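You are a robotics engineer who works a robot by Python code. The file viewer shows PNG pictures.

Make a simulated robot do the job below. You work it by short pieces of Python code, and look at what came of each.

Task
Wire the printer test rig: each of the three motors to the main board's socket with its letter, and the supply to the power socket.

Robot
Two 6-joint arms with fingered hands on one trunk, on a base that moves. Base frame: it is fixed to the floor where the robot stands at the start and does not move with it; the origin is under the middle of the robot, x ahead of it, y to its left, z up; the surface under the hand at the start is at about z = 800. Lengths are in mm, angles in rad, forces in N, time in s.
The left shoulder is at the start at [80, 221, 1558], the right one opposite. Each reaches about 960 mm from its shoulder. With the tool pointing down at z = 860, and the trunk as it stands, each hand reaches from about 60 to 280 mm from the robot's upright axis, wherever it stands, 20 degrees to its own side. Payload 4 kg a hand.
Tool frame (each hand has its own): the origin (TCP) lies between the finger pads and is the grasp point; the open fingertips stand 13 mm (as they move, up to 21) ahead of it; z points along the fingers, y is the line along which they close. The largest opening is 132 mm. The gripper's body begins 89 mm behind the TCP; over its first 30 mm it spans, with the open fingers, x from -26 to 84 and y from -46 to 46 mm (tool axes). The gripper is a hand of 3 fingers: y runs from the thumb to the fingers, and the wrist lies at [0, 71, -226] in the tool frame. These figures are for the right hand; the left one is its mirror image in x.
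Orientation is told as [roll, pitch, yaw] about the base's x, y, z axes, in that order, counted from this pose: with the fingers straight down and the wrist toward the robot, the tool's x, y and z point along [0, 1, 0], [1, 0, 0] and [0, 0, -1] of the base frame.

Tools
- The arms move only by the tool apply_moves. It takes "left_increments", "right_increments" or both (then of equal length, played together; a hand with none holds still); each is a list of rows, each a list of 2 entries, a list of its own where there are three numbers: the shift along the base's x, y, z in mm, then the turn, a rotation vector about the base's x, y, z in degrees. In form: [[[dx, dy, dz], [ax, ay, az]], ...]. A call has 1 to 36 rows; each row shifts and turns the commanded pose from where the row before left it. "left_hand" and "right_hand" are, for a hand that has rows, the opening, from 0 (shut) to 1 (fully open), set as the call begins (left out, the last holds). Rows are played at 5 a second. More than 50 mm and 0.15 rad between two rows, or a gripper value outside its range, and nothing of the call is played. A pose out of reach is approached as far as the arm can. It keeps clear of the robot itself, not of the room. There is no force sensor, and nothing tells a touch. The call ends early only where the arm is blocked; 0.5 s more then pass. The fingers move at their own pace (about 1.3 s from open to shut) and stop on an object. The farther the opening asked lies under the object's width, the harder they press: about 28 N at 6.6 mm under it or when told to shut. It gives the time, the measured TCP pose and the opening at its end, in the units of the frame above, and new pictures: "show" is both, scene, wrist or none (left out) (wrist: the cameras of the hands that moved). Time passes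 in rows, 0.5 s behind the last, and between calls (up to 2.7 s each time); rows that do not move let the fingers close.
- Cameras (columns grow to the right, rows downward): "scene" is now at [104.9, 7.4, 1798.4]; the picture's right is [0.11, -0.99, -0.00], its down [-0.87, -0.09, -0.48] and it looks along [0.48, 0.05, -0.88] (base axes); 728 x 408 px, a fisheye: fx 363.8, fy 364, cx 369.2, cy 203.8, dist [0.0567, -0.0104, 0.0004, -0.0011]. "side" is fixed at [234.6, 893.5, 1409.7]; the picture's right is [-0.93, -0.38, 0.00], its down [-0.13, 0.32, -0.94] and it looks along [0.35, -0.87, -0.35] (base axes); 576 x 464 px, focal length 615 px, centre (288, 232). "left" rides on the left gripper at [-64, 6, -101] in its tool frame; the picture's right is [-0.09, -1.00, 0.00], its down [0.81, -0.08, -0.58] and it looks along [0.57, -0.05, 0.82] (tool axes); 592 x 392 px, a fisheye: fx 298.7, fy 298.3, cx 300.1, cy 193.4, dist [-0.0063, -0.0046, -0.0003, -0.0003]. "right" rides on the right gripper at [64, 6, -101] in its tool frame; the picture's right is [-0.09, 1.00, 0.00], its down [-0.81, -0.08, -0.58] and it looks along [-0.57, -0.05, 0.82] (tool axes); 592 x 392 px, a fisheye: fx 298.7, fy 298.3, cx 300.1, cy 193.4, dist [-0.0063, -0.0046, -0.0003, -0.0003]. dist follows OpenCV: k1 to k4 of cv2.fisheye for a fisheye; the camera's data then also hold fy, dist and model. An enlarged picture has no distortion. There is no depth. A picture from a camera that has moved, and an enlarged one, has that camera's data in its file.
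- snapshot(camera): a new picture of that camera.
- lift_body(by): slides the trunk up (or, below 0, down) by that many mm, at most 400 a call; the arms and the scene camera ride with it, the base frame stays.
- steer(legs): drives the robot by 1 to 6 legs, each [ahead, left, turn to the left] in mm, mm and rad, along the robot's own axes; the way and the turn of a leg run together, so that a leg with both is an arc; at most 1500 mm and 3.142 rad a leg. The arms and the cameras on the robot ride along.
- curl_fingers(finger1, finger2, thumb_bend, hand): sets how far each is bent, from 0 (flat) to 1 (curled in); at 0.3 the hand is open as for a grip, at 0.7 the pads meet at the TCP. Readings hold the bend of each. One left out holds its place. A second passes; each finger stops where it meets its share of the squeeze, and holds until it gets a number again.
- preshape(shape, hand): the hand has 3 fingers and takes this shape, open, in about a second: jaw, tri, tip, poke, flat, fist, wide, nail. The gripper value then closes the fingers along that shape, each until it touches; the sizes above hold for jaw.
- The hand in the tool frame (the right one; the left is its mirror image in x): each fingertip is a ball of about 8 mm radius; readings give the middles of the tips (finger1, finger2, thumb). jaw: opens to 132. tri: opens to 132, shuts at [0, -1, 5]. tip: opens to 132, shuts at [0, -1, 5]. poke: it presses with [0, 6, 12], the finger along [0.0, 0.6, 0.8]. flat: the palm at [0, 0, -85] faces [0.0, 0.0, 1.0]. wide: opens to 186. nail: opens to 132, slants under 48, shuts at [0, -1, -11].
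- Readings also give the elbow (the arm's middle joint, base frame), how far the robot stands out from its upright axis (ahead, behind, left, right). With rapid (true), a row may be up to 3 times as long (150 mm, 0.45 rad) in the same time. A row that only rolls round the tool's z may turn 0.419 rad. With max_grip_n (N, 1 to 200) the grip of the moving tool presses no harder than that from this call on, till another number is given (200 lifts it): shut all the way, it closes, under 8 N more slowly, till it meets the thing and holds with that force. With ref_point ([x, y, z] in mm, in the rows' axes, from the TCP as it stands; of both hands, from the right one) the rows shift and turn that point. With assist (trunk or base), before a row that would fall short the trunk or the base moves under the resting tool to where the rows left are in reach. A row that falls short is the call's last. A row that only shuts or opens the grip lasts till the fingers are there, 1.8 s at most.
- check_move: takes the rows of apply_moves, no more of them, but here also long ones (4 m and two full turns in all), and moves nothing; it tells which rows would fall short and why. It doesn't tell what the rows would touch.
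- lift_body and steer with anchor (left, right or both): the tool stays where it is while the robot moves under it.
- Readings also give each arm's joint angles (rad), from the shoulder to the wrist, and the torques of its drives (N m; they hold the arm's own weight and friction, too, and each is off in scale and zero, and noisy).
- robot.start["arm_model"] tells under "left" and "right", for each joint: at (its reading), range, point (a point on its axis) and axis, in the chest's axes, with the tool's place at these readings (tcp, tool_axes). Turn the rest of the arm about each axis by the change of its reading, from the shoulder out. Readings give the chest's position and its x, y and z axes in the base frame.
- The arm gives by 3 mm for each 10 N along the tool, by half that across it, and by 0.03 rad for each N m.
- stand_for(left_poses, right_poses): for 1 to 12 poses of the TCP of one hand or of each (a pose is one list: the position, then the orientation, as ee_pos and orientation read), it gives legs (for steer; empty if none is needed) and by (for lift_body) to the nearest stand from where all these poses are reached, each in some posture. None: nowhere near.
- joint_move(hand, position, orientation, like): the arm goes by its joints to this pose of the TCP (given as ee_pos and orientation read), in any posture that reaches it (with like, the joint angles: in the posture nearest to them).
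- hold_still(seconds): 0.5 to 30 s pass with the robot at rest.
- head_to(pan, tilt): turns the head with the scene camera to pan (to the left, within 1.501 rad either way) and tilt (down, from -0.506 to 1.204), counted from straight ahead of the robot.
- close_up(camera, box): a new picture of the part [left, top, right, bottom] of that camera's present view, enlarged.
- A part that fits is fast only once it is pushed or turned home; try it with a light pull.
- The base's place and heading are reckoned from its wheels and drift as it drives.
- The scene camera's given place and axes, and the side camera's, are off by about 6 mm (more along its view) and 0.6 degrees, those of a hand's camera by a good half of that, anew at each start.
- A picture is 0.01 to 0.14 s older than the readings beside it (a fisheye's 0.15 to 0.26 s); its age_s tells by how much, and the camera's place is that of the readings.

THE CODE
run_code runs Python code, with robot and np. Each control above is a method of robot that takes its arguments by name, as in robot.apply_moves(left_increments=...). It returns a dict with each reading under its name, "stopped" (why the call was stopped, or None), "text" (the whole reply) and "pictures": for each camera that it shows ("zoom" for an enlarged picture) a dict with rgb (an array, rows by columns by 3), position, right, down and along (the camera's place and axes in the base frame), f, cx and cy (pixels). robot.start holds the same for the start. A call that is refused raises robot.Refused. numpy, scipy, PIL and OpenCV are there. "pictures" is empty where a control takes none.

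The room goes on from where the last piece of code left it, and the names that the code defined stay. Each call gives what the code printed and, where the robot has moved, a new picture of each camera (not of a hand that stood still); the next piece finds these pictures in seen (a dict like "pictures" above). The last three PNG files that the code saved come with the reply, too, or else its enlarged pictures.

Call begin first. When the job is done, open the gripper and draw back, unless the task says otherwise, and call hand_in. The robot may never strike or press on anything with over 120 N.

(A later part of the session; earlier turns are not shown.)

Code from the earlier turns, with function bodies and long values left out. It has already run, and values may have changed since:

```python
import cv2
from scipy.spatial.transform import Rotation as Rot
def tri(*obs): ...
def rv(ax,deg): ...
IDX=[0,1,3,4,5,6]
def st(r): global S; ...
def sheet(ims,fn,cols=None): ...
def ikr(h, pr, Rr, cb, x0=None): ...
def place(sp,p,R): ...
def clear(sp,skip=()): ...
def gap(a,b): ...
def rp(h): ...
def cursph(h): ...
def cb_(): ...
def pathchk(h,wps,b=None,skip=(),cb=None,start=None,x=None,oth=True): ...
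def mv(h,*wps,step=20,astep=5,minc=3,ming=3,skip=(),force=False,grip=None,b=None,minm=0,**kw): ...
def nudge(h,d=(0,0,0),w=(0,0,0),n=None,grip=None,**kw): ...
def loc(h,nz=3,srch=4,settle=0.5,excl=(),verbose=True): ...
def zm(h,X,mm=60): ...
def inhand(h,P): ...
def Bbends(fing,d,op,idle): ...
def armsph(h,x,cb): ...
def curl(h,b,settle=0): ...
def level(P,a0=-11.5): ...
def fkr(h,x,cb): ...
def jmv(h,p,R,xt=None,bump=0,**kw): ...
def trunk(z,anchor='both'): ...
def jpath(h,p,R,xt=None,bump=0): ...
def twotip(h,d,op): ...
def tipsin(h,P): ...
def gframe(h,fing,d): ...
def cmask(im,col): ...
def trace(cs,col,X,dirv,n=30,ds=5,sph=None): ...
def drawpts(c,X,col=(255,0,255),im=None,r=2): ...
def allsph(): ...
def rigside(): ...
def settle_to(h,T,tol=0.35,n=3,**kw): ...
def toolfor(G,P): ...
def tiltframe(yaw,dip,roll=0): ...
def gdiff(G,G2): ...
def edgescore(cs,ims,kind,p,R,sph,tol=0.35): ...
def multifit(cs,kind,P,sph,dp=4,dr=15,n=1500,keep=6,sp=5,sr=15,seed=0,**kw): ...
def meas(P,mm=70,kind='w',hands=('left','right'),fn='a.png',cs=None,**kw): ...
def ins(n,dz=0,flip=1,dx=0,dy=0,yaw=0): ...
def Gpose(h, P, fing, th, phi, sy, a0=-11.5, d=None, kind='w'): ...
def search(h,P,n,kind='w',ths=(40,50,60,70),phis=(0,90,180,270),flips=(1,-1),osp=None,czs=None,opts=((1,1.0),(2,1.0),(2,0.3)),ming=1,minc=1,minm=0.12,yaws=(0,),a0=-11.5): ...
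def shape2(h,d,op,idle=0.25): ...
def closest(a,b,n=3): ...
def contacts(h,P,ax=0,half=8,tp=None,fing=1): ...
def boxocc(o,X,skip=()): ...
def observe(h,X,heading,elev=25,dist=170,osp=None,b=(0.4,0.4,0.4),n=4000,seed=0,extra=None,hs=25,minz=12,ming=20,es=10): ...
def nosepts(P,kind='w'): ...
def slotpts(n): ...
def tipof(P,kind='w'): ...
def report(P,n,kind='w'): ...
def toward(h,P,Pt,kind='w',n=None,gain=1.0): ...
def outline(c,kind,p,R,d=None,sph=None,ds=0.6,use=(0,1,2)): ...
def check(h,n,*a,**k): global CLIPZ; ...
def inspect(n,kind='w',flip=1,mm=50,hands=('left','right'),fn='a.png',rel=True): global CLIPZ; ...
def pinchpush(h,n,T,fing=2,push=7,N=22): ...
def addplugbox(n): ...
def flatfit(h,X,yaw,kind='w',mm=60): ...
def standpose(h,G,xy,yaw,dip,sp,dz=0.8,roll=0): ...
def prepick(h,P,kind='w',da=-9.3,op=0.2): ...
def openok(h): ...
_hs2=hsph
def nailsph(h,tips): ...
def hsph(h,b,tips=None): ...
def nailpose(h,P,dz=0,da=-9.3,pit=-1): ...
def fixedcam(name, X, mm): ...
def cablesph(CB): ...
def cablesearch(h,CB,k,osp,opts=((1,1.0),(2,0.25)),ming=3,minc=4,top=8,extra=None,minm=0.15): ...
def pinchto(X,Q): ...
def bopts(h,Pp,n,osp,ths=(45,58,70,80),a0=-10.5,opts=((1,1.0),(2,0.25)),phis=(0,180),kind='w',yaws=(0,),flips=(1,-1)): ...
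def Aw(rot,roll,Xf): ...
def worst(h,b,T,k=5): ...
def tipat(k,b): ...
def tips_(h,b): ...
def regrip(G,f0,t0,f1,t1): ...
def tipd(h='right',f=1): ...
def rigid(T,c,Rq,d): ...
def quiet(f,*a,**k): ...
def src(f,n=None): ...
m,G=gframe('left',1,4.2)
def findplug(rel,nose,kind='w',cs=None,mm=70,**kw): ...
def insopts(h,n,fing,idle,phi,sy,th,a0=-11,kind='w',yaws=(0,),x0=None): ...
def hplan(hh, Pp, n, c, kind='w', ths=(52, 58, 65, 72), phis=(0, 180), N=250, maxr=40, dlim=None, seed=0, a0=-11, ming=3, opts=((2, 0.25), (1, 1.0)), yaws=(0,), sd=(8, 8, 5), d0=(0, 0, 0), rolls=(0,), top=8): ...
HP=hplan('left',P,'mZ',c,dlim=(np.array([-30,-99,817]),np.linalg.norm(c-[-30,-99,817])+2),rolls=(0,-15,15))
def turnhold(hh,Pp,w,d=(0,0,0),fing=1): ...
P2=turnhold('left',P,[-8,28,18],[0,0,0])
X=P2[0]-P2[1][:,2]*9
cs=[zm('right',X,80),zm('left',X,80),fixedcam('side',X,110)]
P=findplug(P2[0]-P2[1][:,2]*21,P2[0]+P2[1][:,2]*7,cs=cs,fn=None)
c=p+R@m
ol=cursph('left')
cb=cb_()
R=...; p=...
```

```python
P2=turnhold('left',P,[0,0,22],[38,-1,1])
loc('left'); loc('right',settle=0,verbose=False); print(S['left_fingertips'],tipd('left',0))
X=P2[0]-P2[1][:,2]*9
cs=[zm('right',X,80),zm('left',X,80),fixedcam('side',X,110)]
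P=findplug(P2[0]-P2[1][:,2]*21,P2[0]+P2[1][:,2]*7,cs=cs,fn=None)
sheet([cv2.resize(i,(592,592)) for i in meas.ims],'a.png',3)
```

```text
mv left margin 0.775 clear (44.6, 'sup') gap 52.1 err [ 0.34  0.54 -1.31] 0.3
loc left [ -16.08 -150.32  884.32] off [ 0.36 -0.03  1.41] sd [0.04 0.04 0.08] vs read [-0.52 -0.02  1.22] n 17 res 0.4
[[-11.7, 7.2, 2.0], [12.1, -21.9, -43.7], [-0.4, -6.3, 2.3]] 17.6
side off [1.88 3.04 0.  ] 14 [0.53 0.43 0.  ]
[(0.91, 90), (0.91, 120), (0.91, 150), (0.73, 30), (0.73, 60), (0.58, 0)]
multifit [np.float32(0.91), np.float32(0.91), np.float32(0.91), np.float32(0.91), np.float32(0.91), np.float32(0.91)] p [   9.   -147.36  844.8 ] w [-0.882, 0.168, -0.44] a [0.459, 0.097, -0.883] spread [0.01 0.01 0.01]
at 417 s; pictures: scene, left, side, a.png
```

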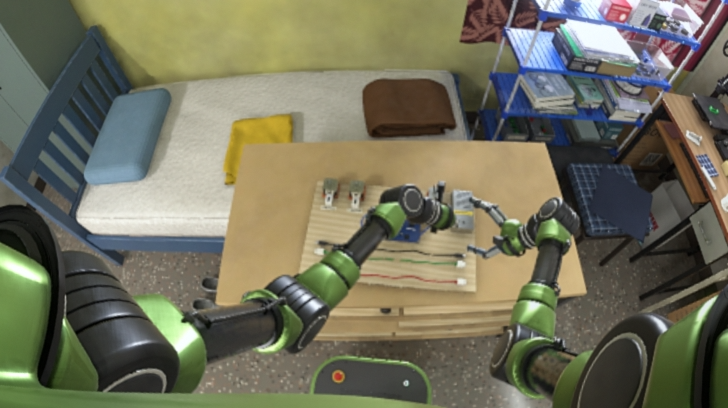

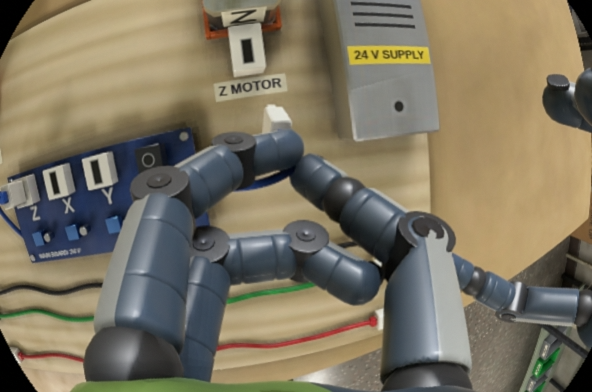

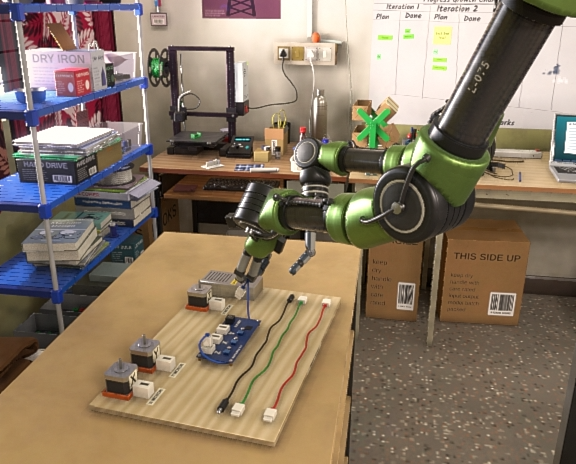

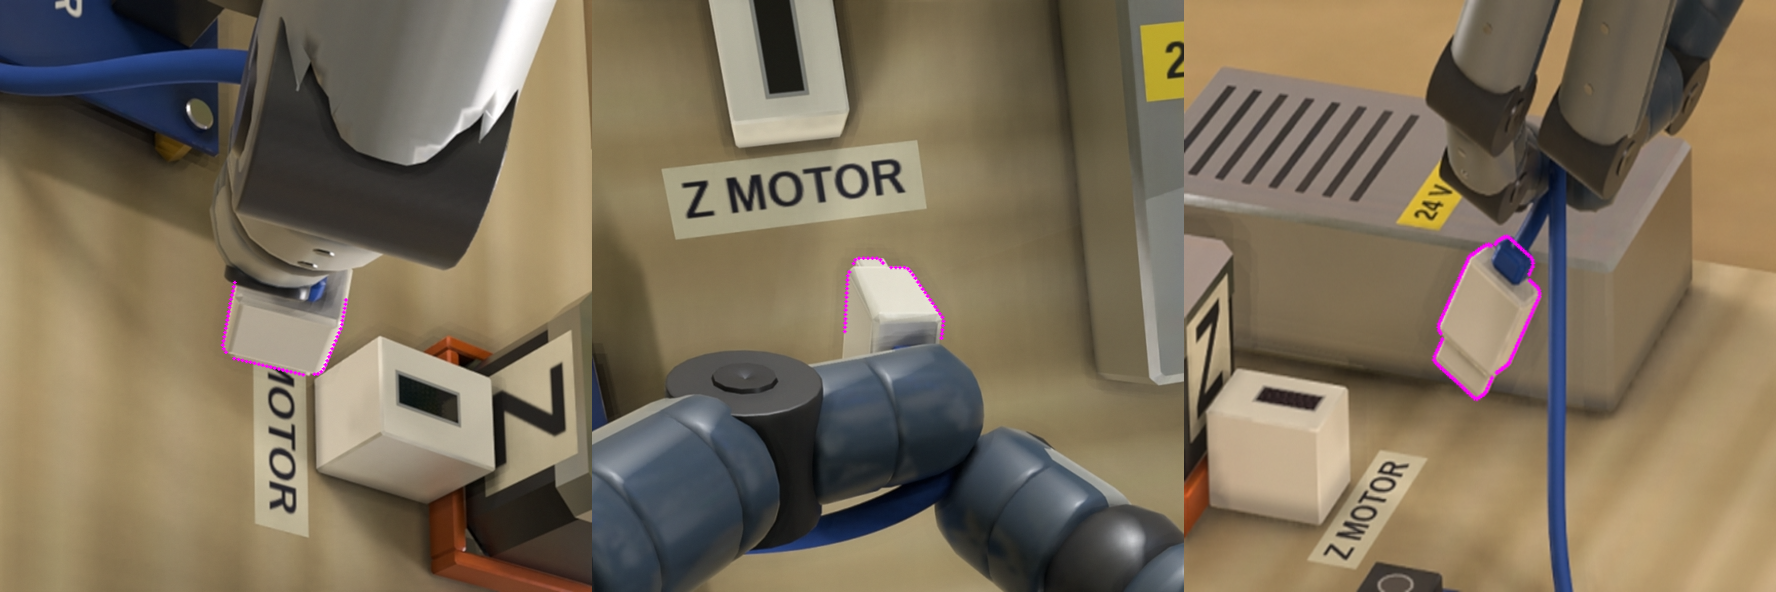

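```python
p,R=rp('left'); c=p+R@m; X=np.array([-20,-122,848.])
cs=[zm('right',X,130),zm('left',X,130),fixedcam('side',X,150)]
sheet([cv2.resize(c_['rgb'],(592,592)) for c_ in cs],'a.png',3); print(c, cs[2]['rgb'].shape)
```

```text
side off [1.83 2.85 0.  ] 14 [0.54 0.42 0.  ]
[  -9.03 -152.67  882.33] (464, 576, 3)
at 417 s; pictures: a.png
```

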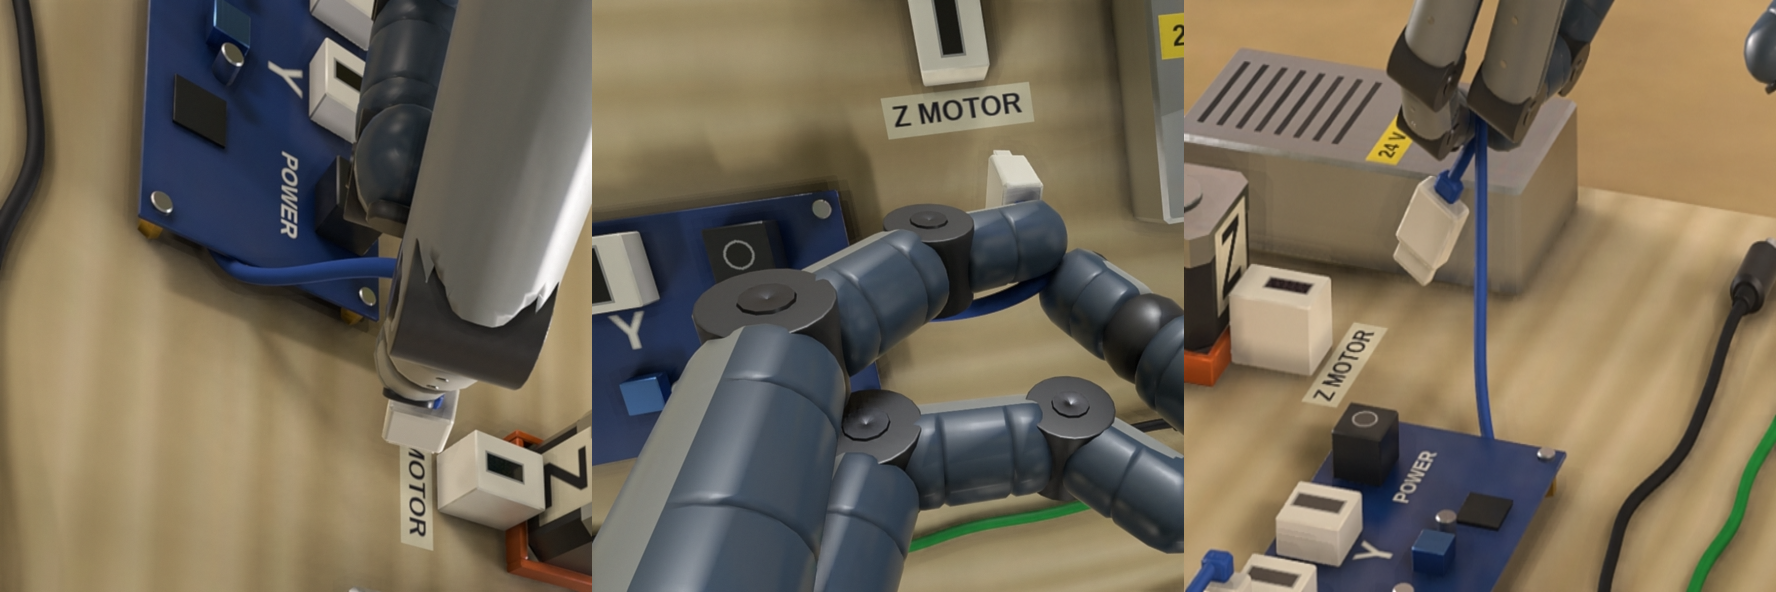

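```python
def polytri(cA,pa,cB,pb,n=60):
    pb=np.array(pb,float); s=np.r_[0,np.cumsum(np.linalg.norm(np.diff(pb,axis=0),axis=1))]; t=np.linspace(0,s[-1],n); Q=np.c_[np.interp(t,s,pb[:,0]),np.interp(t,s,pb[:,1])]; out=[]
    for a in pa:
        r=[tri((cA,a),(cB,q)) for q in Q]; i=int(np.argmin([x[1].sum() for x in r])); out.append(np.r_[r[i][0],r[i][1].sum()])
    return np.array(out)
def sd(u,v): return ((u-1184)*576/592,v*464/592)
run=polytri(cs[0],[(232,268),(255,275),(285,273),(320,268),(355,266),(388,267)],cs[2],[sd(1488,445),sd(1483,400),sd(1480,340),sd(1481,280),sd(1482,200),sd(1481,125)],200); print(run)
run=np.vstack([run[:,:3],c+[-1,9,0]])
def resamp(C,ds=4):
    s=np.r_[0,np.cumsum(np.linalg.norm(np.diff(C,axis=0),axis=1))]; t=np.arange(0,s[-1],ds); return np.c_[[np.interp(t,s,C[:,k]) for k in range(3)]].T
RUN=cablesph(resamp(run))
ol=cursph('left')
for th in [45,50,55,60]:
  for ro in [-12,0]:
    Pr=(P[0],rv(P[1][:,2],ro)@P[1]); p,R,dd=Gpose('right',Pr,2,th,180,1,a0=-11,d=7); io_=insopts('right','mZ',2,0.25,180,1,th); x,mm_=ikr('right',p,R,cb_(),io_[0][4])
    s=''
    for bt in [0.70,0.65,0.55,0.5]:
        sp=_hs2('right',[0.25,0.65,bt]); s+=' | bt %.2f clr %s L %.1f run %s'%(bt,clear(place(sp,p,R)),min(gap(ol,place(sp,p-R[:,2]*k,R)) for k in (0,15,30,50)),[round(gap(RUN,place(sp,p-R[:,2]*k,R))) for k in (0,15,30)])
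    print(th,ro,round(mm_,2),x,s)
```

```text
[[ -30.19 -100.92  817.95    0.8 ]
 [ -27.05 -105.76  824.62    0.05]
 [ -24.26 -111.5   836.59    0.06]
 [ -22.2  -118.33  850.95    0.04]
 [ -20.36 -125.31  863.96    0.08]
 [ -18.48 -131.38  874.39    0.11]]
45 -12 0.93 [-0.03 -0.11  1.23  1.23 -0.66 -0.22]  | bt 0.70 clr (17.3, 'sup') L -6.7 run [-9, -3, 2] | bt 0.65 clr (17.3, 'sup') L -6.7 run [-11, -6, -1] | bt 0.55 clr (16.4, 'pcb') L -6.7 run [-7, -10, -3] | bt 0.50 clr (12.4, 'pcb') L -6.7 run [-4, -6, 0]
45 0 0.94 [-0.13 -0.12  1.24  1.33 -0.46 -0.09]  | bt 0.70 clr (15.3, 'sup') L -13.5 run [-8, -9, -3] | bt 0.65 clr (15.3, 'sup') L -13.5 run [-5, -9, -7] | bt 0.55 clr (15.3, 'sup') L -13.5 run [1, -2, -3] | bt 0.50 clr (15.3, 'sup') L -13.5 run [4, 3, 2]
50 -12 0.85 [-0.03 -0.1   1.15  1.44 -0.62 -0.47]  | bt 0.70 clr (16.3, 'pcb') L -1.8 run [-9, -3, 3] | bt 0.65 clr (14.3, 'pcb') L -1.8 run [-10, -5, 0] | bt 0.55 clr (11.9, 'pcb') L -1.8 run [-8, -10, -4] | bt 0.50 clr (10.9, 'pcb') L -1.8 run [-5, -6, -2]
50 0 0.86 [-0.15 -0.11  1.16  1.64 -0.4  -0.43]  | bt 0.70 clr (14.7, 'sup') L -2.8 run [-9, -9, -2] | bt 0.65 clr (14.7, 'sup') L -2.8 run [-6, -10, -7] | bt 0.55 clr (14.7, 'sup') L -2.8 run [0, -2, -4] | bt 0.50 clr (13.9, 'bP') L -2.8 run [4, 2, 1]
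55 -12 0.76 [-0.03 -0.07  1.06  1.67 -0.61 -0.74]  | bt 0.70 clr (12.4, 'pcb') L 3.1 run [-9, -2, 5] | bt 0.65 clr (10.2, 'pcb') L 3.1 run [-11, -5, 0] | bt 0.55 clr (7.6, 'pcb') L 3.1 run [-8, -9, -5] | bt 0.50 clr (6.4, 'pcb') L 3.1 run [-5, -6, -3]
55 0 0.77 [-0.17 -0.09  1.07  2.01 -0.4  -0.84]  | bt 0.70 clr (14.1, 'sup') L 5.0 run [-9, -8, -1] | bt 0.65 clr (14.1, 'sup') L 5.0 run [-6, -11, -6] | bt 0.55 clr (12.9, 'pcb') L 5.0 run [0, -2, -5] | bt 0.50 clr (12.2, 'bP') L 5.0 run [3, 2, 0]
60 -12 0.65 [-0.04 -0.04  0.95  1.91 -0.64 -1.02]  | bt 0.70 clr (8.6, 'pcb') L 6.9 run [-8, -1, 6] | bt 0.65 clr (6.2, 'pcb') L 6.9 run [-11, -4, 1] | bt 0.55 clr (3.4, 'pcb') L 6.9 run [-9, -9, -6] | bt 0.50 clr (2.1, 'pcb') L 6.9 run [-6, -6, -5]
60 0 0.51 [-0.18 -0.05  0.96  2.35 -0.46 -1.21]  | bt 0.70 clr (11.3, 'pcb') L 7.4 run [-9, -8, -1] | bt 0.65 clr (10.2, 'pcb') L 7.4 run [-6, -10, -6] | bt 0.55 clr (8.7, 'pcb') L 7.4 run [0, -3, -6] | bt 0.50 clr (8.0, 'pcb') L 7.4 run [3, 2, 0]
at 417 s; pictures: none, as the robot has not moved
```

```python
T=Gpose('right',P,2,57,180,1,a0=-11,d=7)[:2]; bb=[0.25,0.65,0.48]
sp=place(_hs2('right',bb),*T); print('lowest',(sp[:,2]-sp[:,3]).min(),sp[(sp[:,2]-sp[:,3]).argmin()])
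pre=(T[0]-T[1][:,2]*60+[0,-5,12],T[1]); xt,mt=ikr('right',*pre,cb_(),np.array([-0.17,-0.08,1.03,2.1,-0.42,-0.95])); print(xt,mt,clear(armsph('right',xt,cb_())))
print(np.array(S['right_joint angles'])[IDX])
curl('right',bb,0.5)
for bump in [0,20,40]:
    print(pathchk('right',jpath('right',*pre,xt,bump)))
```

```text
lowest 832.3409641793193 [-40.41 -90.72 845.34  13.  ]
[-0.24 -0.26  1.27  2.15 -0.35 -0.95] 0.7168966913589654 (82.2, 'table')
[ 0.39  0.14  1.35  0.45 -1.83 -0.9 ]
curl right [0.25, 0.65, 0.48] [[12.1, 78.9, 3.3], [-12.3, 17.5, 5.3], [-0.4, -45.6, 3.5]]
(0.246, (19.2, 'rig'), 9.4, array([-0.24, -0.26,  1.27,  2.15, -0.35, -0.95]))
(0.248, (31.0, 'pcb'), -0.9, array([-0.24, -0.26,  1.27,  2.15, -0.35, -0.95]))
(0.235, (31.0, 'pcb'), -10.0, array([-0.24, -0.26,  1.27,  2.15, -0.35, -0.95]))
at 419 s; pictures: scene, right, side
```

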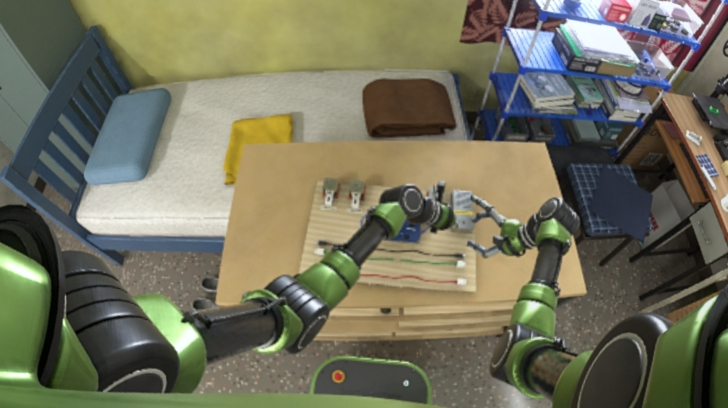

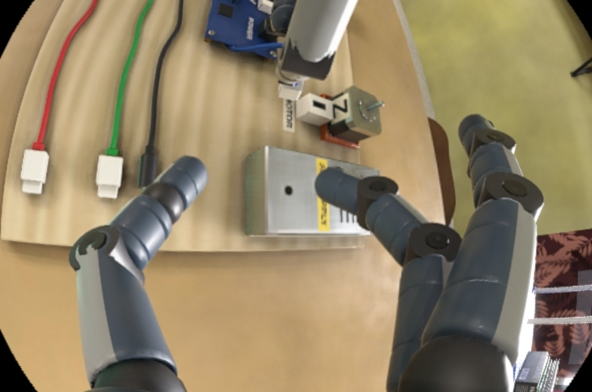

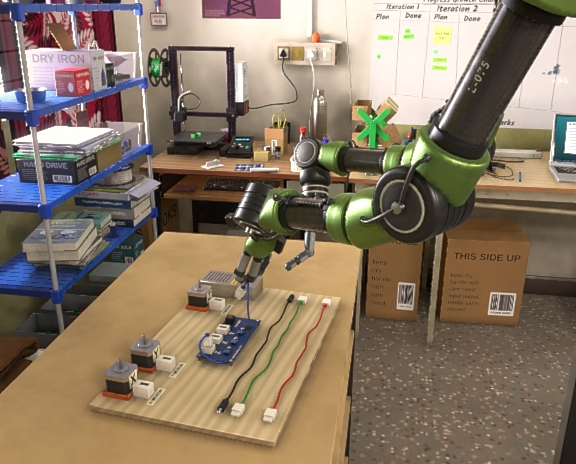

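```python
mid=(pre[0]+[-35,-70,25],T[1]); xm,mm_=ikr('right',*mid,cb_(),xt); print(xm,mm_)
wp=jpath('right',*mid,xm,0); print(pathchk('right',wp))
jmv('right',*mid,xm,ming=20,minc=15)
mv('right',(pre[0]+[-15,0,5],T[1]),pre,step=12,ming=5,minc=12)
loc('right'); loc('left',settle=0,verbose=False)
P=meas(P,mm=70,dp=2,dr=6,keep=2)
```

```text
[ 0.12 -0.4   1.46  1.68 -0.62 -0.63] 0.7564655783561117
(0.23, (51.2, 'rig'), 34.3, array([ 0.12, -0.4 ,  1.46,  1.68, -0.62, -0.63]))
mv right margin 0.23 clear (51.2, 'rig') gap 34.3 err [-1.19 -0.85  1.82] 0.4
mv right margin 0.698 clear (31.0, 'pcb') gap 16.4 err [ 2.77 -0.17  0.92] 0.2
loc right [ -56.48 -143.89  880.6 ] off [-0.69  0.29  0.75] sd [0.12 0.06 0.1 ] vs read [-0.14 -0.6  -0.19] n 11 res 0.25
multifit [np.float32(0.83), np.float32(0.83), np.float32(0.83), np.float32(0.83), np.float32(0.83), np.float32(0.83)] p [   9.01 -146.97  845.12] w [-0.891, 0.185, -0.414] a [0.431, 0.062, -0.9] spread [0.   0.   0.02]
at 425 s; pictures: scene, right, side, a.png
```

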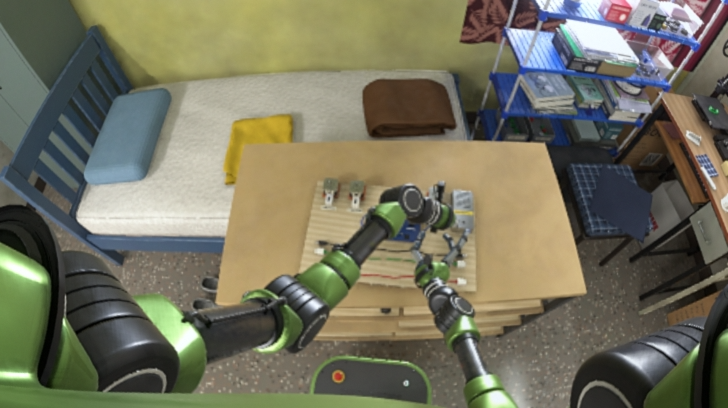

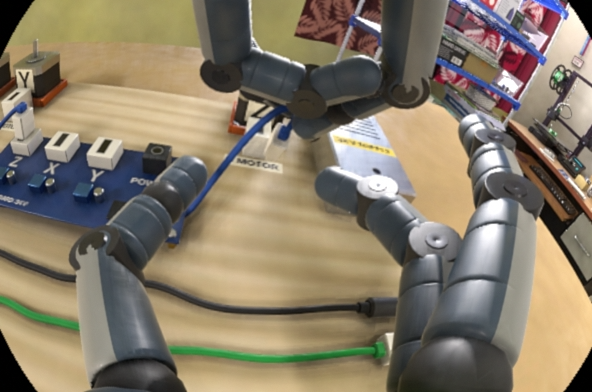

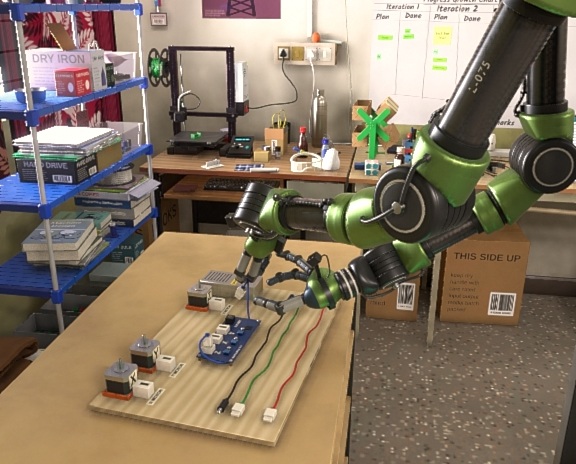

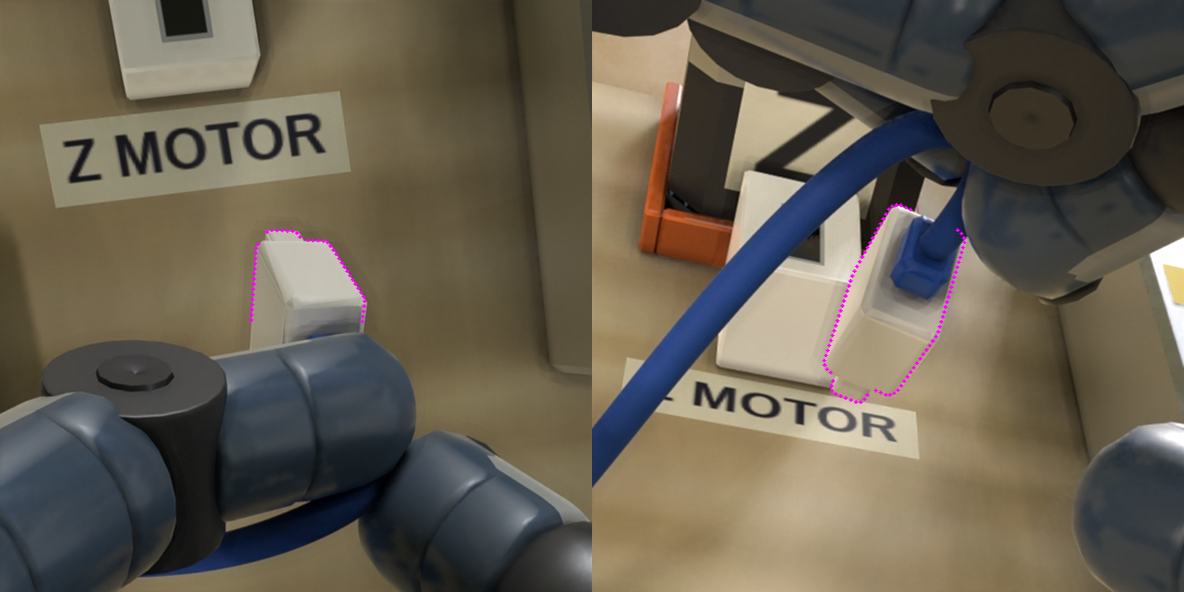

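```python
T=Gpose('right',P,2,57,180,1,a0=-11,d=7)[:2]
sp=hsph('right',S['right_bend'])
print([round(gap(RUN,place(sp,T[0]-T[1][:,2]*k+[0,3*(k>10),0],T[1])),1) for k in (50,40,30,20,10,0)])
mv('right',(T[0]-T[1][:,2]*42+[0,3,0],T[1]),(T[0]-T[1][:,2]*15+[0,3,0],T[1]),step=7,ming=2.5,minc=5)
loc('right'); 
mv('right',T,step=6,ming=2.5,minc=5); loc('right'); settle_to('right',T,tol=0.6,n=1)
curl('right',[None,None,0.6],0.5)
loc('right',settle=0); loc('left',settle=0,verbose=False)
P=meas(P,mm=70,dp=2,dr=6,keep=2); print(contacts('right',P,ax=1,half=5,fing=2))
```

```text
[15.9, 9.5, 6.6, 7.5, 5.8, 5.8]
mv right margin 0.644 clear (9.3, 'bP') gap 2.6 err [ 0.21 -1.04 -0.53] 0.2
loc right [ -13.43 -140.9   862.72] off [-0.14 -0.06  0.28] sd [0.08 0.05 0.08] vs read [ 0.34 -0.26 -0.17] n 10 res 0.21
Traceback (most recent call last):
  File "code143", line 7, in <module>
    mv('right',T,step=6,ming=2.5,minc=5); loc('right'); settle_to('right',T,tol=0.6,n=1)
    ~~^^^^^^^^^^^^^^^^^^^^^^^^^^^^^^^^^^
  File "code30", line 59, in mv
    if not force and (m<minm or cl[0]<minc or g<ming): raise RuntimeError('path %s margin %s clear %s gap %s q %s'%(h,m,cl,g,x))
                                                       ^^^^^^^^^^^^^^^^^^^^^^^^^^^^^^^^^^^^^^^^^^^^^^^^^^^^^^^^^^^^^^^^^^^^^^^^^
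RuntimeError: path right margin 0.731 clear (8.2, 'bP') gap 1.9 q [-0.2  -0.08  1.07  2.11 -0.33 -0.92]
at 428 s; pictures: scene, right, side, 1231_zoom.png, 1232_zoom.png, 1233_zoom.png
```

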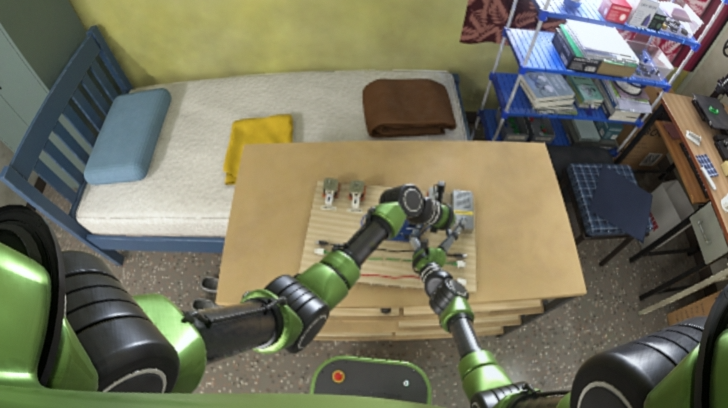

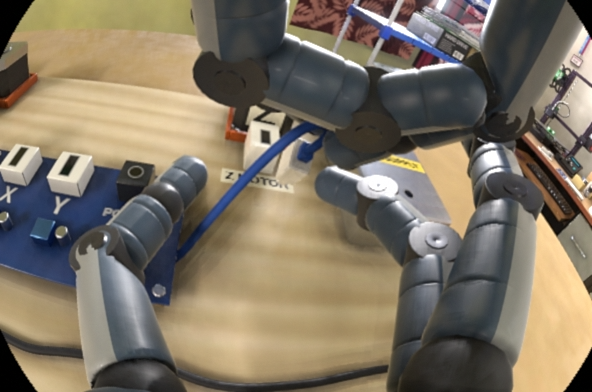

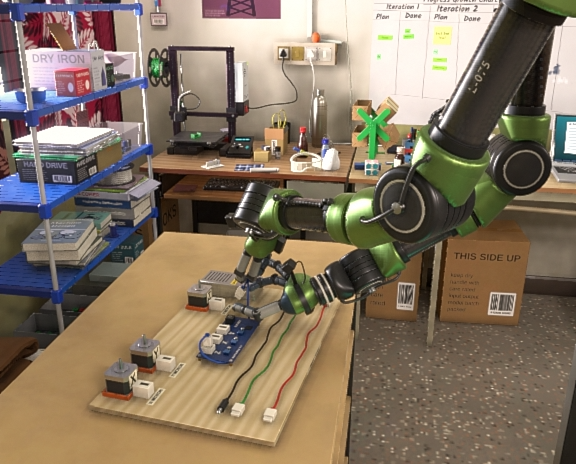

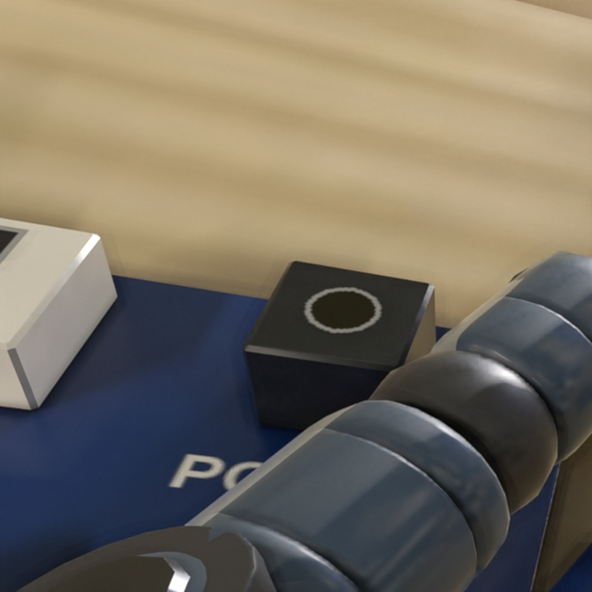

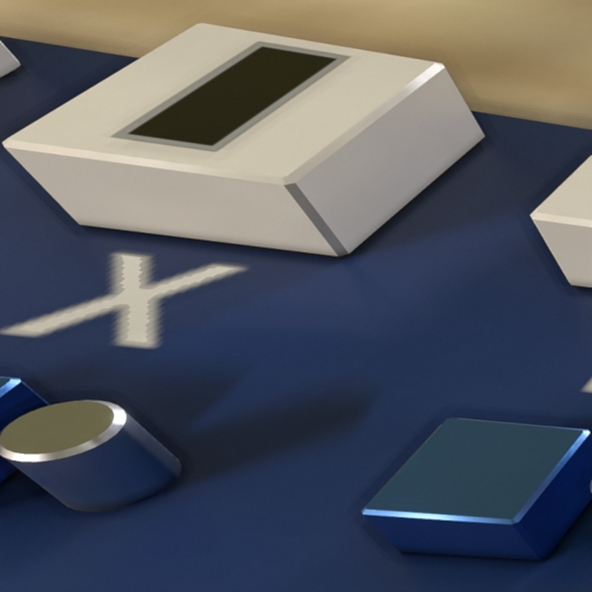

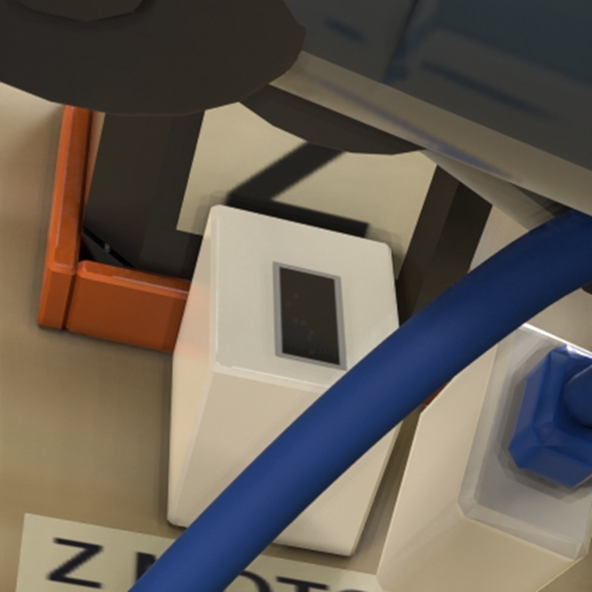

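```python
def tight(A,B):
    d=np.linalg.norm(A[:,None,:3]-B[None,:,:3],axis=2)-A[:,None,3]-B[None,:,3]; i,j=np.unravel_index(d.argmin(),d.shape); return round(d.min(),1),i,A[i],j,B[j]
sp=hsph('right',S['right_bend']); ol=cursph('left')
for k in [15,10,5,0]: print(k,tight(place(sp,T[0]-T[1][:,2]*k,T[1]),ol))
T=Gpose('right',P,2,57,180,1,a0=-10.5,d=7)[:2]
print(pathchk('right',[(T[0]-T[1][:,2]*8+[0,0,-1.5],T[1]),T]))
```

```text
15 (np.float64(4.6), np.int64(17), array([ -50.43, -198.35,  909.3 ,   10.44]), np.int64(61), array([ -40.14, -180.95,  928.68,   13.  ]))
10 (np.float64(3.6), np.int64(16), array([ -49.45, -197.21,  908.59,   10.65]), np.int64(62), array([ -38.48, -179.29,  925.41,   12.62]))
5 (np.float64(2.8), np.int64(15), array([ -48.47, -196.07,  907.87,   10.86]), np.int64(62), array([ -38.48, -179.29,  925.41,   12.62]))
0 (np.float64(1.9), np.int64(14), array([ -47.48, -194.93,  907.16,   11.07]), np.int64(63), array([ -36.83, -177.63,  922.14,   12.24]))
(0.716, (7.9, 'bP'), 2.1, array([-0.2 , -0.08,  1.06,  2.11, -0.33, -0.93]))
at 428 s; pictures: none, as the robot has not moved
```

```python
for b1 in [0.1,0.18,0.25,0.35]:
    for th in [57,60]:
        T_=Gpose('right',P,2,th,180,1,a0=-11,d=7)[:2]; q=place(_hs2('right',[b1,0.65,0.48]),*T_); print(b1,th,round(gap(q,ol),1),clear(q))
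```

```text
0.1 57 2.4 (8.2, 'bP')
0.1 60 5.0 (7.2, 'bP')
0.18 57 2.2 (8.2, 'bP')
0.18 60 4.5 (7.2, 'bP')
0.25 57 1.9 (8.2, 'bP')
0.25 60 4.0 (7.2, 'bP')
0.35 57 0.5 (8.2, 'bP')
0.35 60 2.2 (7.2, 'bP')
at 428 s; pictures: none, as the robot has not moved
```

```python
T=Gpose('right',P,2,60,180,1,a0=-11,d=7)[:2]
mv('right',(T[0]-T[1][:,2]*8,T[1]),T,step=5,astep=2,ming=2.5,minc=5); loc('right'); settle_to('right',T,tol=0.6,n=1)
curl('right',[None,None,0.62],0.5)
loc('right',settle=0); loc('left',settle=0,verbose=False)
P=meas(P,mm=70,dp=2,dr=6,keep=2); print(contacts('right',P,ax=1,half=5,fing=2))
```

```text
mv right margin 0.497 clear (7.2, 'bP') gap 4.0 err [-0.36  1.4  -0.79] 0.2
loc right [   1.02 -144.06  861.64] off [0.03 0.08 1.37] sd [0.08 0.06 0.1 ] vs read [ 0.97 -1.06  0.95] n 8 res 0.24
settled right [0.49 0.05 0.53]
curl right [0.25, 0.65, 0.62] [[12.1, 78.9, 3.3], [-12.3, 17.5, 5.3], [-0.3, -22.5, 4.6]]
loc right [   0.18 -144.75  860.62] off [-0.14 -2.02  1.06] sd [0.15 0.13 0.2 ] vs read [ 1.49 -0.4  -0.28] n 8 res 0.31
multifit [np.float32(0.85), np.float32(0.85), np.float32(0.85), np.float32(0.85), np.float32(0.85), np.float32(0.85)] p [   8.8  -146.54  844.74] w [-0.894, 0.168, -0.415] a [0.434, 0.091, -0.897] spread [0.01 0.   0.04]
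[[ -0.01 -12.3  -11.86  10.32]
 [  0.49  13.3   -9.49 -12.4 ]]
at 432 s; pictures: scene, right, side, a.png
```

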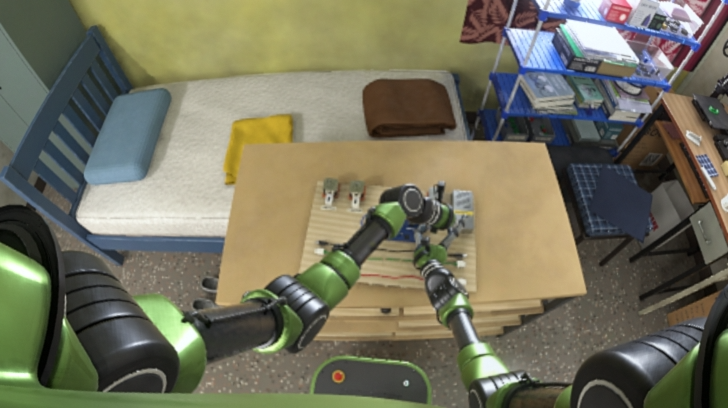

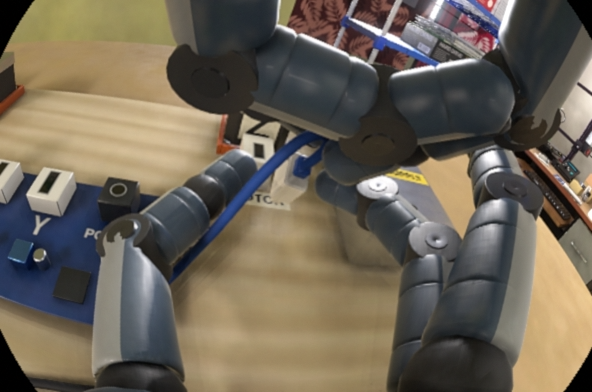

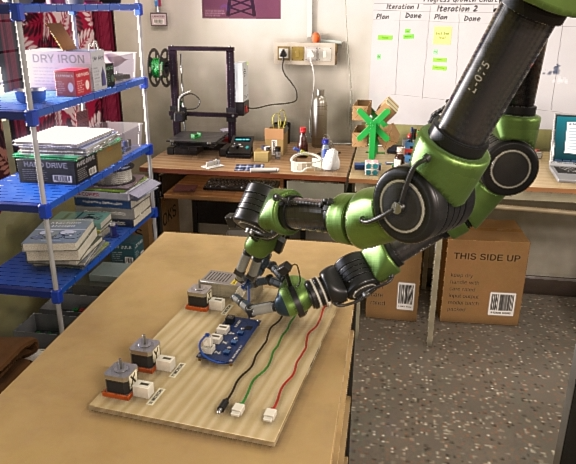

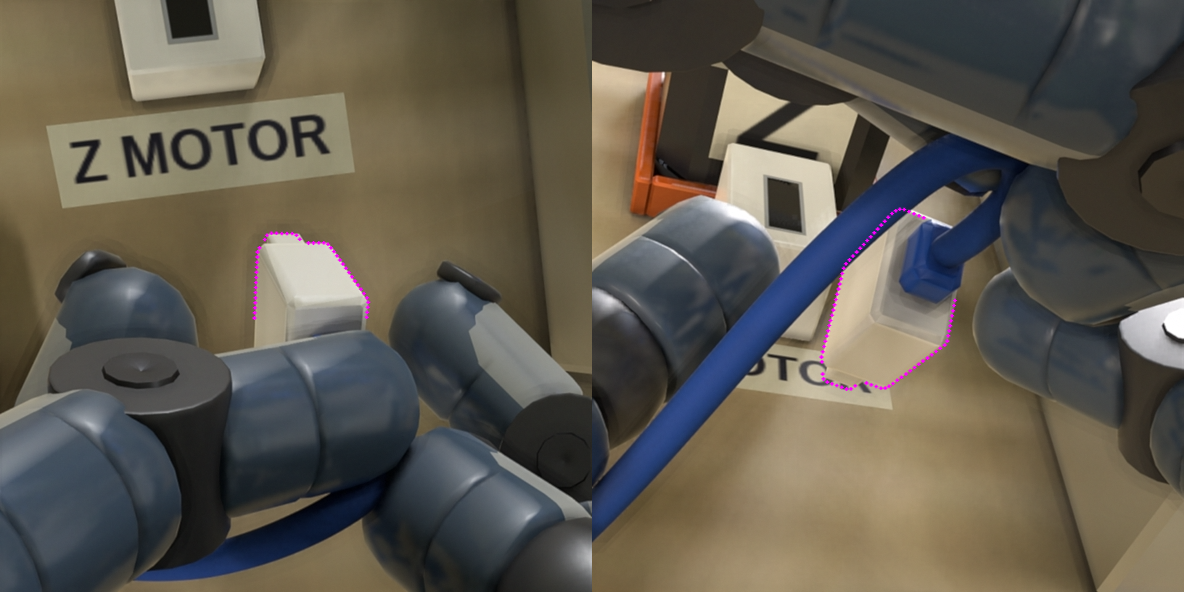

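```python
nudge('right',n=1,max_grip_n=28)
curl('right',[None,None,0.66],0.5)
curl('right',[None,0.76,0.685],0.8); print(tipd())
loc('right',settle=0); loc('left',settle=0,verbose=False)
P=meas(P,mm=60,dp=2,dr=8,keep=3); print(tipsin('right',P))
```

```text
curl right [0.25, 0.65, 0.66] [[12.1, 78.9, 3.3], [-12.3, 17.5, 5.3], [-0.1, -16.2, 4.8]]
curl right [0.25, 0.73, 0.67] [[12.1, 78.9, 3.3], [-11.7, 5.2, 0.8], [0.3, -13.3, 4.2]]
22.3
loc right [   0.24 -144.79  860.59] off [-0.16 -1.96  1.06] sd [0.15 0.13 0.19] vs read [ 1.45 -0.32 -0.3 ] n 8 res 0.3
multifit [np.float32(0.81), np.float32(0.81), np.float32(0.81), np.float32(0.81), np.float32(0.81), np.float32(0.81)] p [   6.63 -142.43  844.87] w [-0.896, 0.285, -0.341] a [0.389, 0.134, -0.911] spread [0.01 0.03 0.01]
[[-30.44 -54.67 -66.93]
 [  1.53 -11.43 -11.05]
 [ -0.16  10.61  -8.05]]
at 436 s; pictures: scene, right, side, a.png
```

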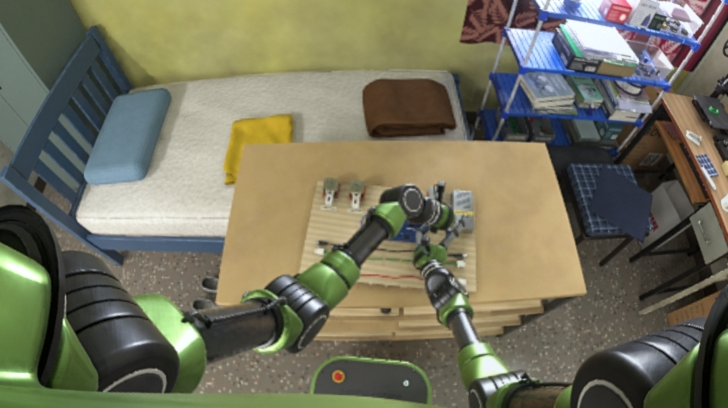

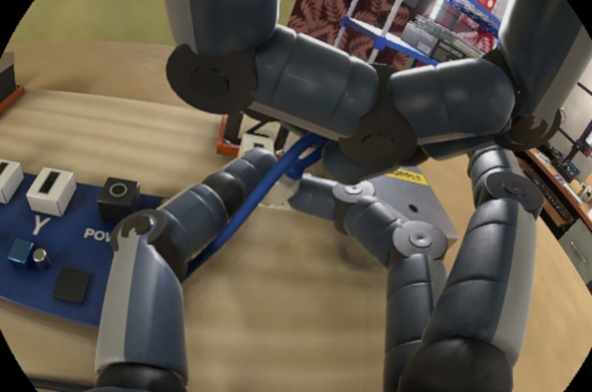

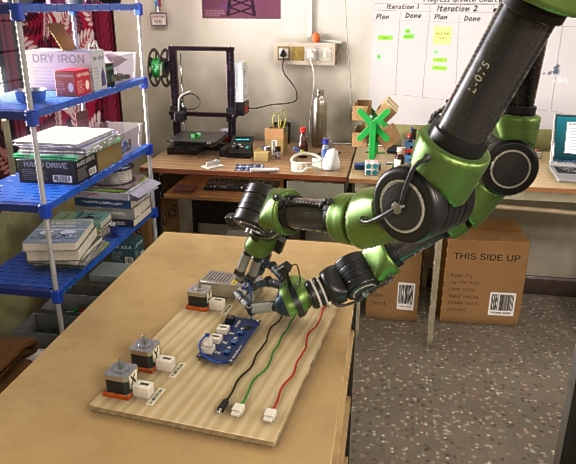

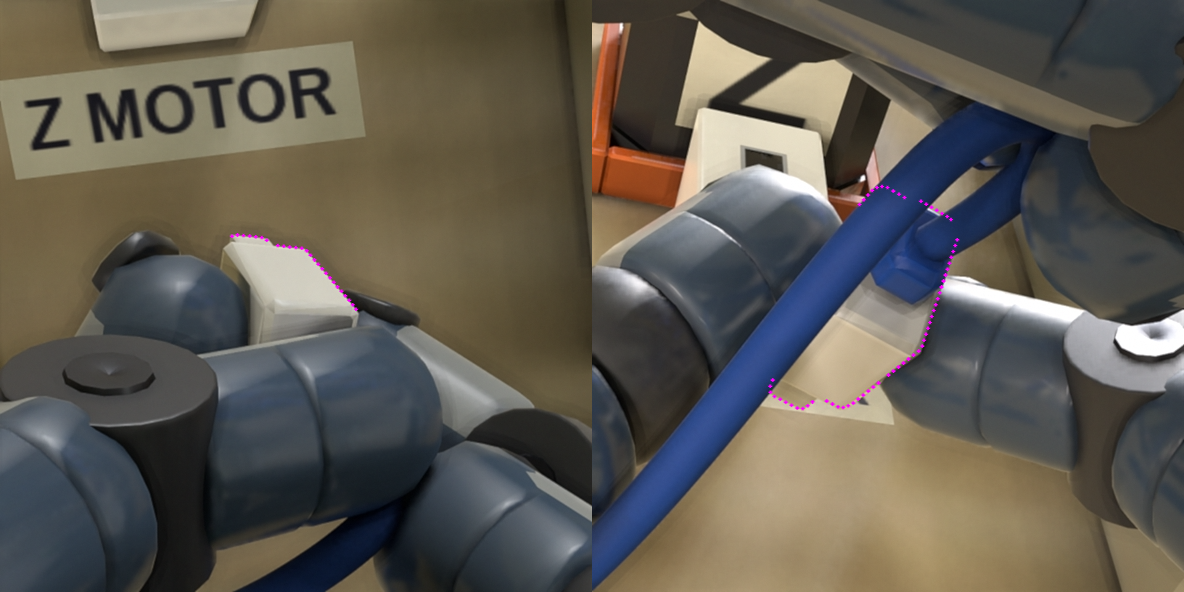

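```python
def inscheck(h,n,G,fl,yaw=0):
    Ti=toolfor(G,ins(n,0,fl,yaw=yaw)); sp=place(hsph(h,S[h+'_bend'],S[h+'_fingertips']),*Ti); x0=np.array(S[h+'_joint angles'])[IDX]
    c=[clear(s[None]) for s in sp]; o=np.argsort([x[0] for x in c])[:3]
    print('ins',n,Ti[0],'z',Ti[1][:,2],[(int(i),c[i]) for i in o],ikr(h,*Ti,cb_(),x0)); return Ti
GB=inhand('right',P); inscheck('right','mZ',GB,1)
```

```text
ins mZ [  52.32 -140.02  849.22] z [ 0.89  0.02 -0.45] [(74, (-1.0, 'mZ')), (73, (-0.2, 'mZ')), (90, (0.5, 'mZ'))] (array([-0.07,  0.06,  1.14,  0.83, -0.73,  0.15]), np.float64(0.8370120572691904))
at 436 s; pictures: none, as the robot has not moved
```

```python
p,R=rp('left'); Rr=cursph('right')
L=place(_hs2('left',[0.66,1,0.66]),p,R); print('open gap',tight(L,Rr))
for dv in [-R[:,2],np.array([0,0.3,1]),np.array([0.2,0.4,1]),np.array([-0.2,0.5,1])]:
    dv=dv/np.linalg.norm(dv); print(dv,[round(gap(L+np.r_[dv*k,0],Rr),1) for k in [0,3,6,10,15,20,30,45]])
```

```text
open gap (np.float64(0.5), np.int64(90), array([ -16.98, -169.86,  874.89,    2.3 ]), np.int64(43), array([ -21.3 , -171.55,  862.7 ,   10.23]))
[-0.35  0.23  0.91] [0.5, 2.9, 4.8, 7.0, 9.8, 12.6, 17.9, 18.2]
[0.   0.29 0.96] [0.5, 3.4, 6.1, 9.2, 13.0, 16.7, 24.3, 33.5]
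[0.18 0.37 0.91] [0.5, 3.4, 6.4, 10.2, 14.4, 18.7, 27.3, 40.0]
[-0.18  0.44  0.88] [0.5, 3.1, 5.8, 9.1, 12.9, 16.6, 24.2, 24.4]
at 436 s; pictures: none, as the robot has not moved
```

```python
curl('left',[0.66,None,0.675],0.5)
dv=np.array([0.15,0.3,1]); dv/=np.linalg.norm(dv)
mv('left',(p+dv*15,R),(p+dv*55,R),step=6,ming=0)
loc('right'); loc('left',settle=0,verbose=False); print(S['right_fingertips'],tipd())
P=meas(P,mm=70,dp=2,dr=8,keep=3); print(tipsin('right',P)); GB=inhand('right',P); Ti=inscheck('right','mZ',GB,1)
```

```text
curl left [0.66, 1.0, 0.67] [[-11.9, 13.8, 4.7], [12.1, -21.9, -43.7], [0.7, -14.2, 4.0]]
mv left margin 0.812 clear (44.3, 'sup') gap 8.2 err [-1.17 -1.58 -3.02] 0.1
loc right [   0.1  -144.74  860.45] off [-0.22 -2.01  0.89] sd [0.09 0.06 0.09] vs read [ 1.41 -0.38 -0.44] n 9 res 0.57
[[12.1, 78.9, 3.3], [-11.7, 5.2, 0.8], [0.3, -13.3, 4.2]] 22.3
multifit [np.float32(0.81), np.float32(0.81), np.float32(0.81), np.float32(0.81), np.float32(0.81), np.float32(0.81)] p [   6.5  -142.5   844.74] w [-0.889, 0.291, -0.354] a [0.403, 0.128, -0.906] spread [0.01 0.01 0.03]
[[-31.72 -54.53 -66.32]
 [  1.34 -11.36 -11.03]
 [ -0.19  10.7   -8.04]]
ins mZ [  52.55 -139.95  849.19] z [ 0.89  0.03 -0.46] [(74, (-1.0, 'mZ')), (73, (-0.2, 'mZ')), (90, (0.6, 'mZ'))] (array([-0.07,  0.06,  1.14,  0.81, -0.75,  0.17]), np.float64(0.840937813204252))
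at 440 s; pictures: scene, left, side, a.png
```

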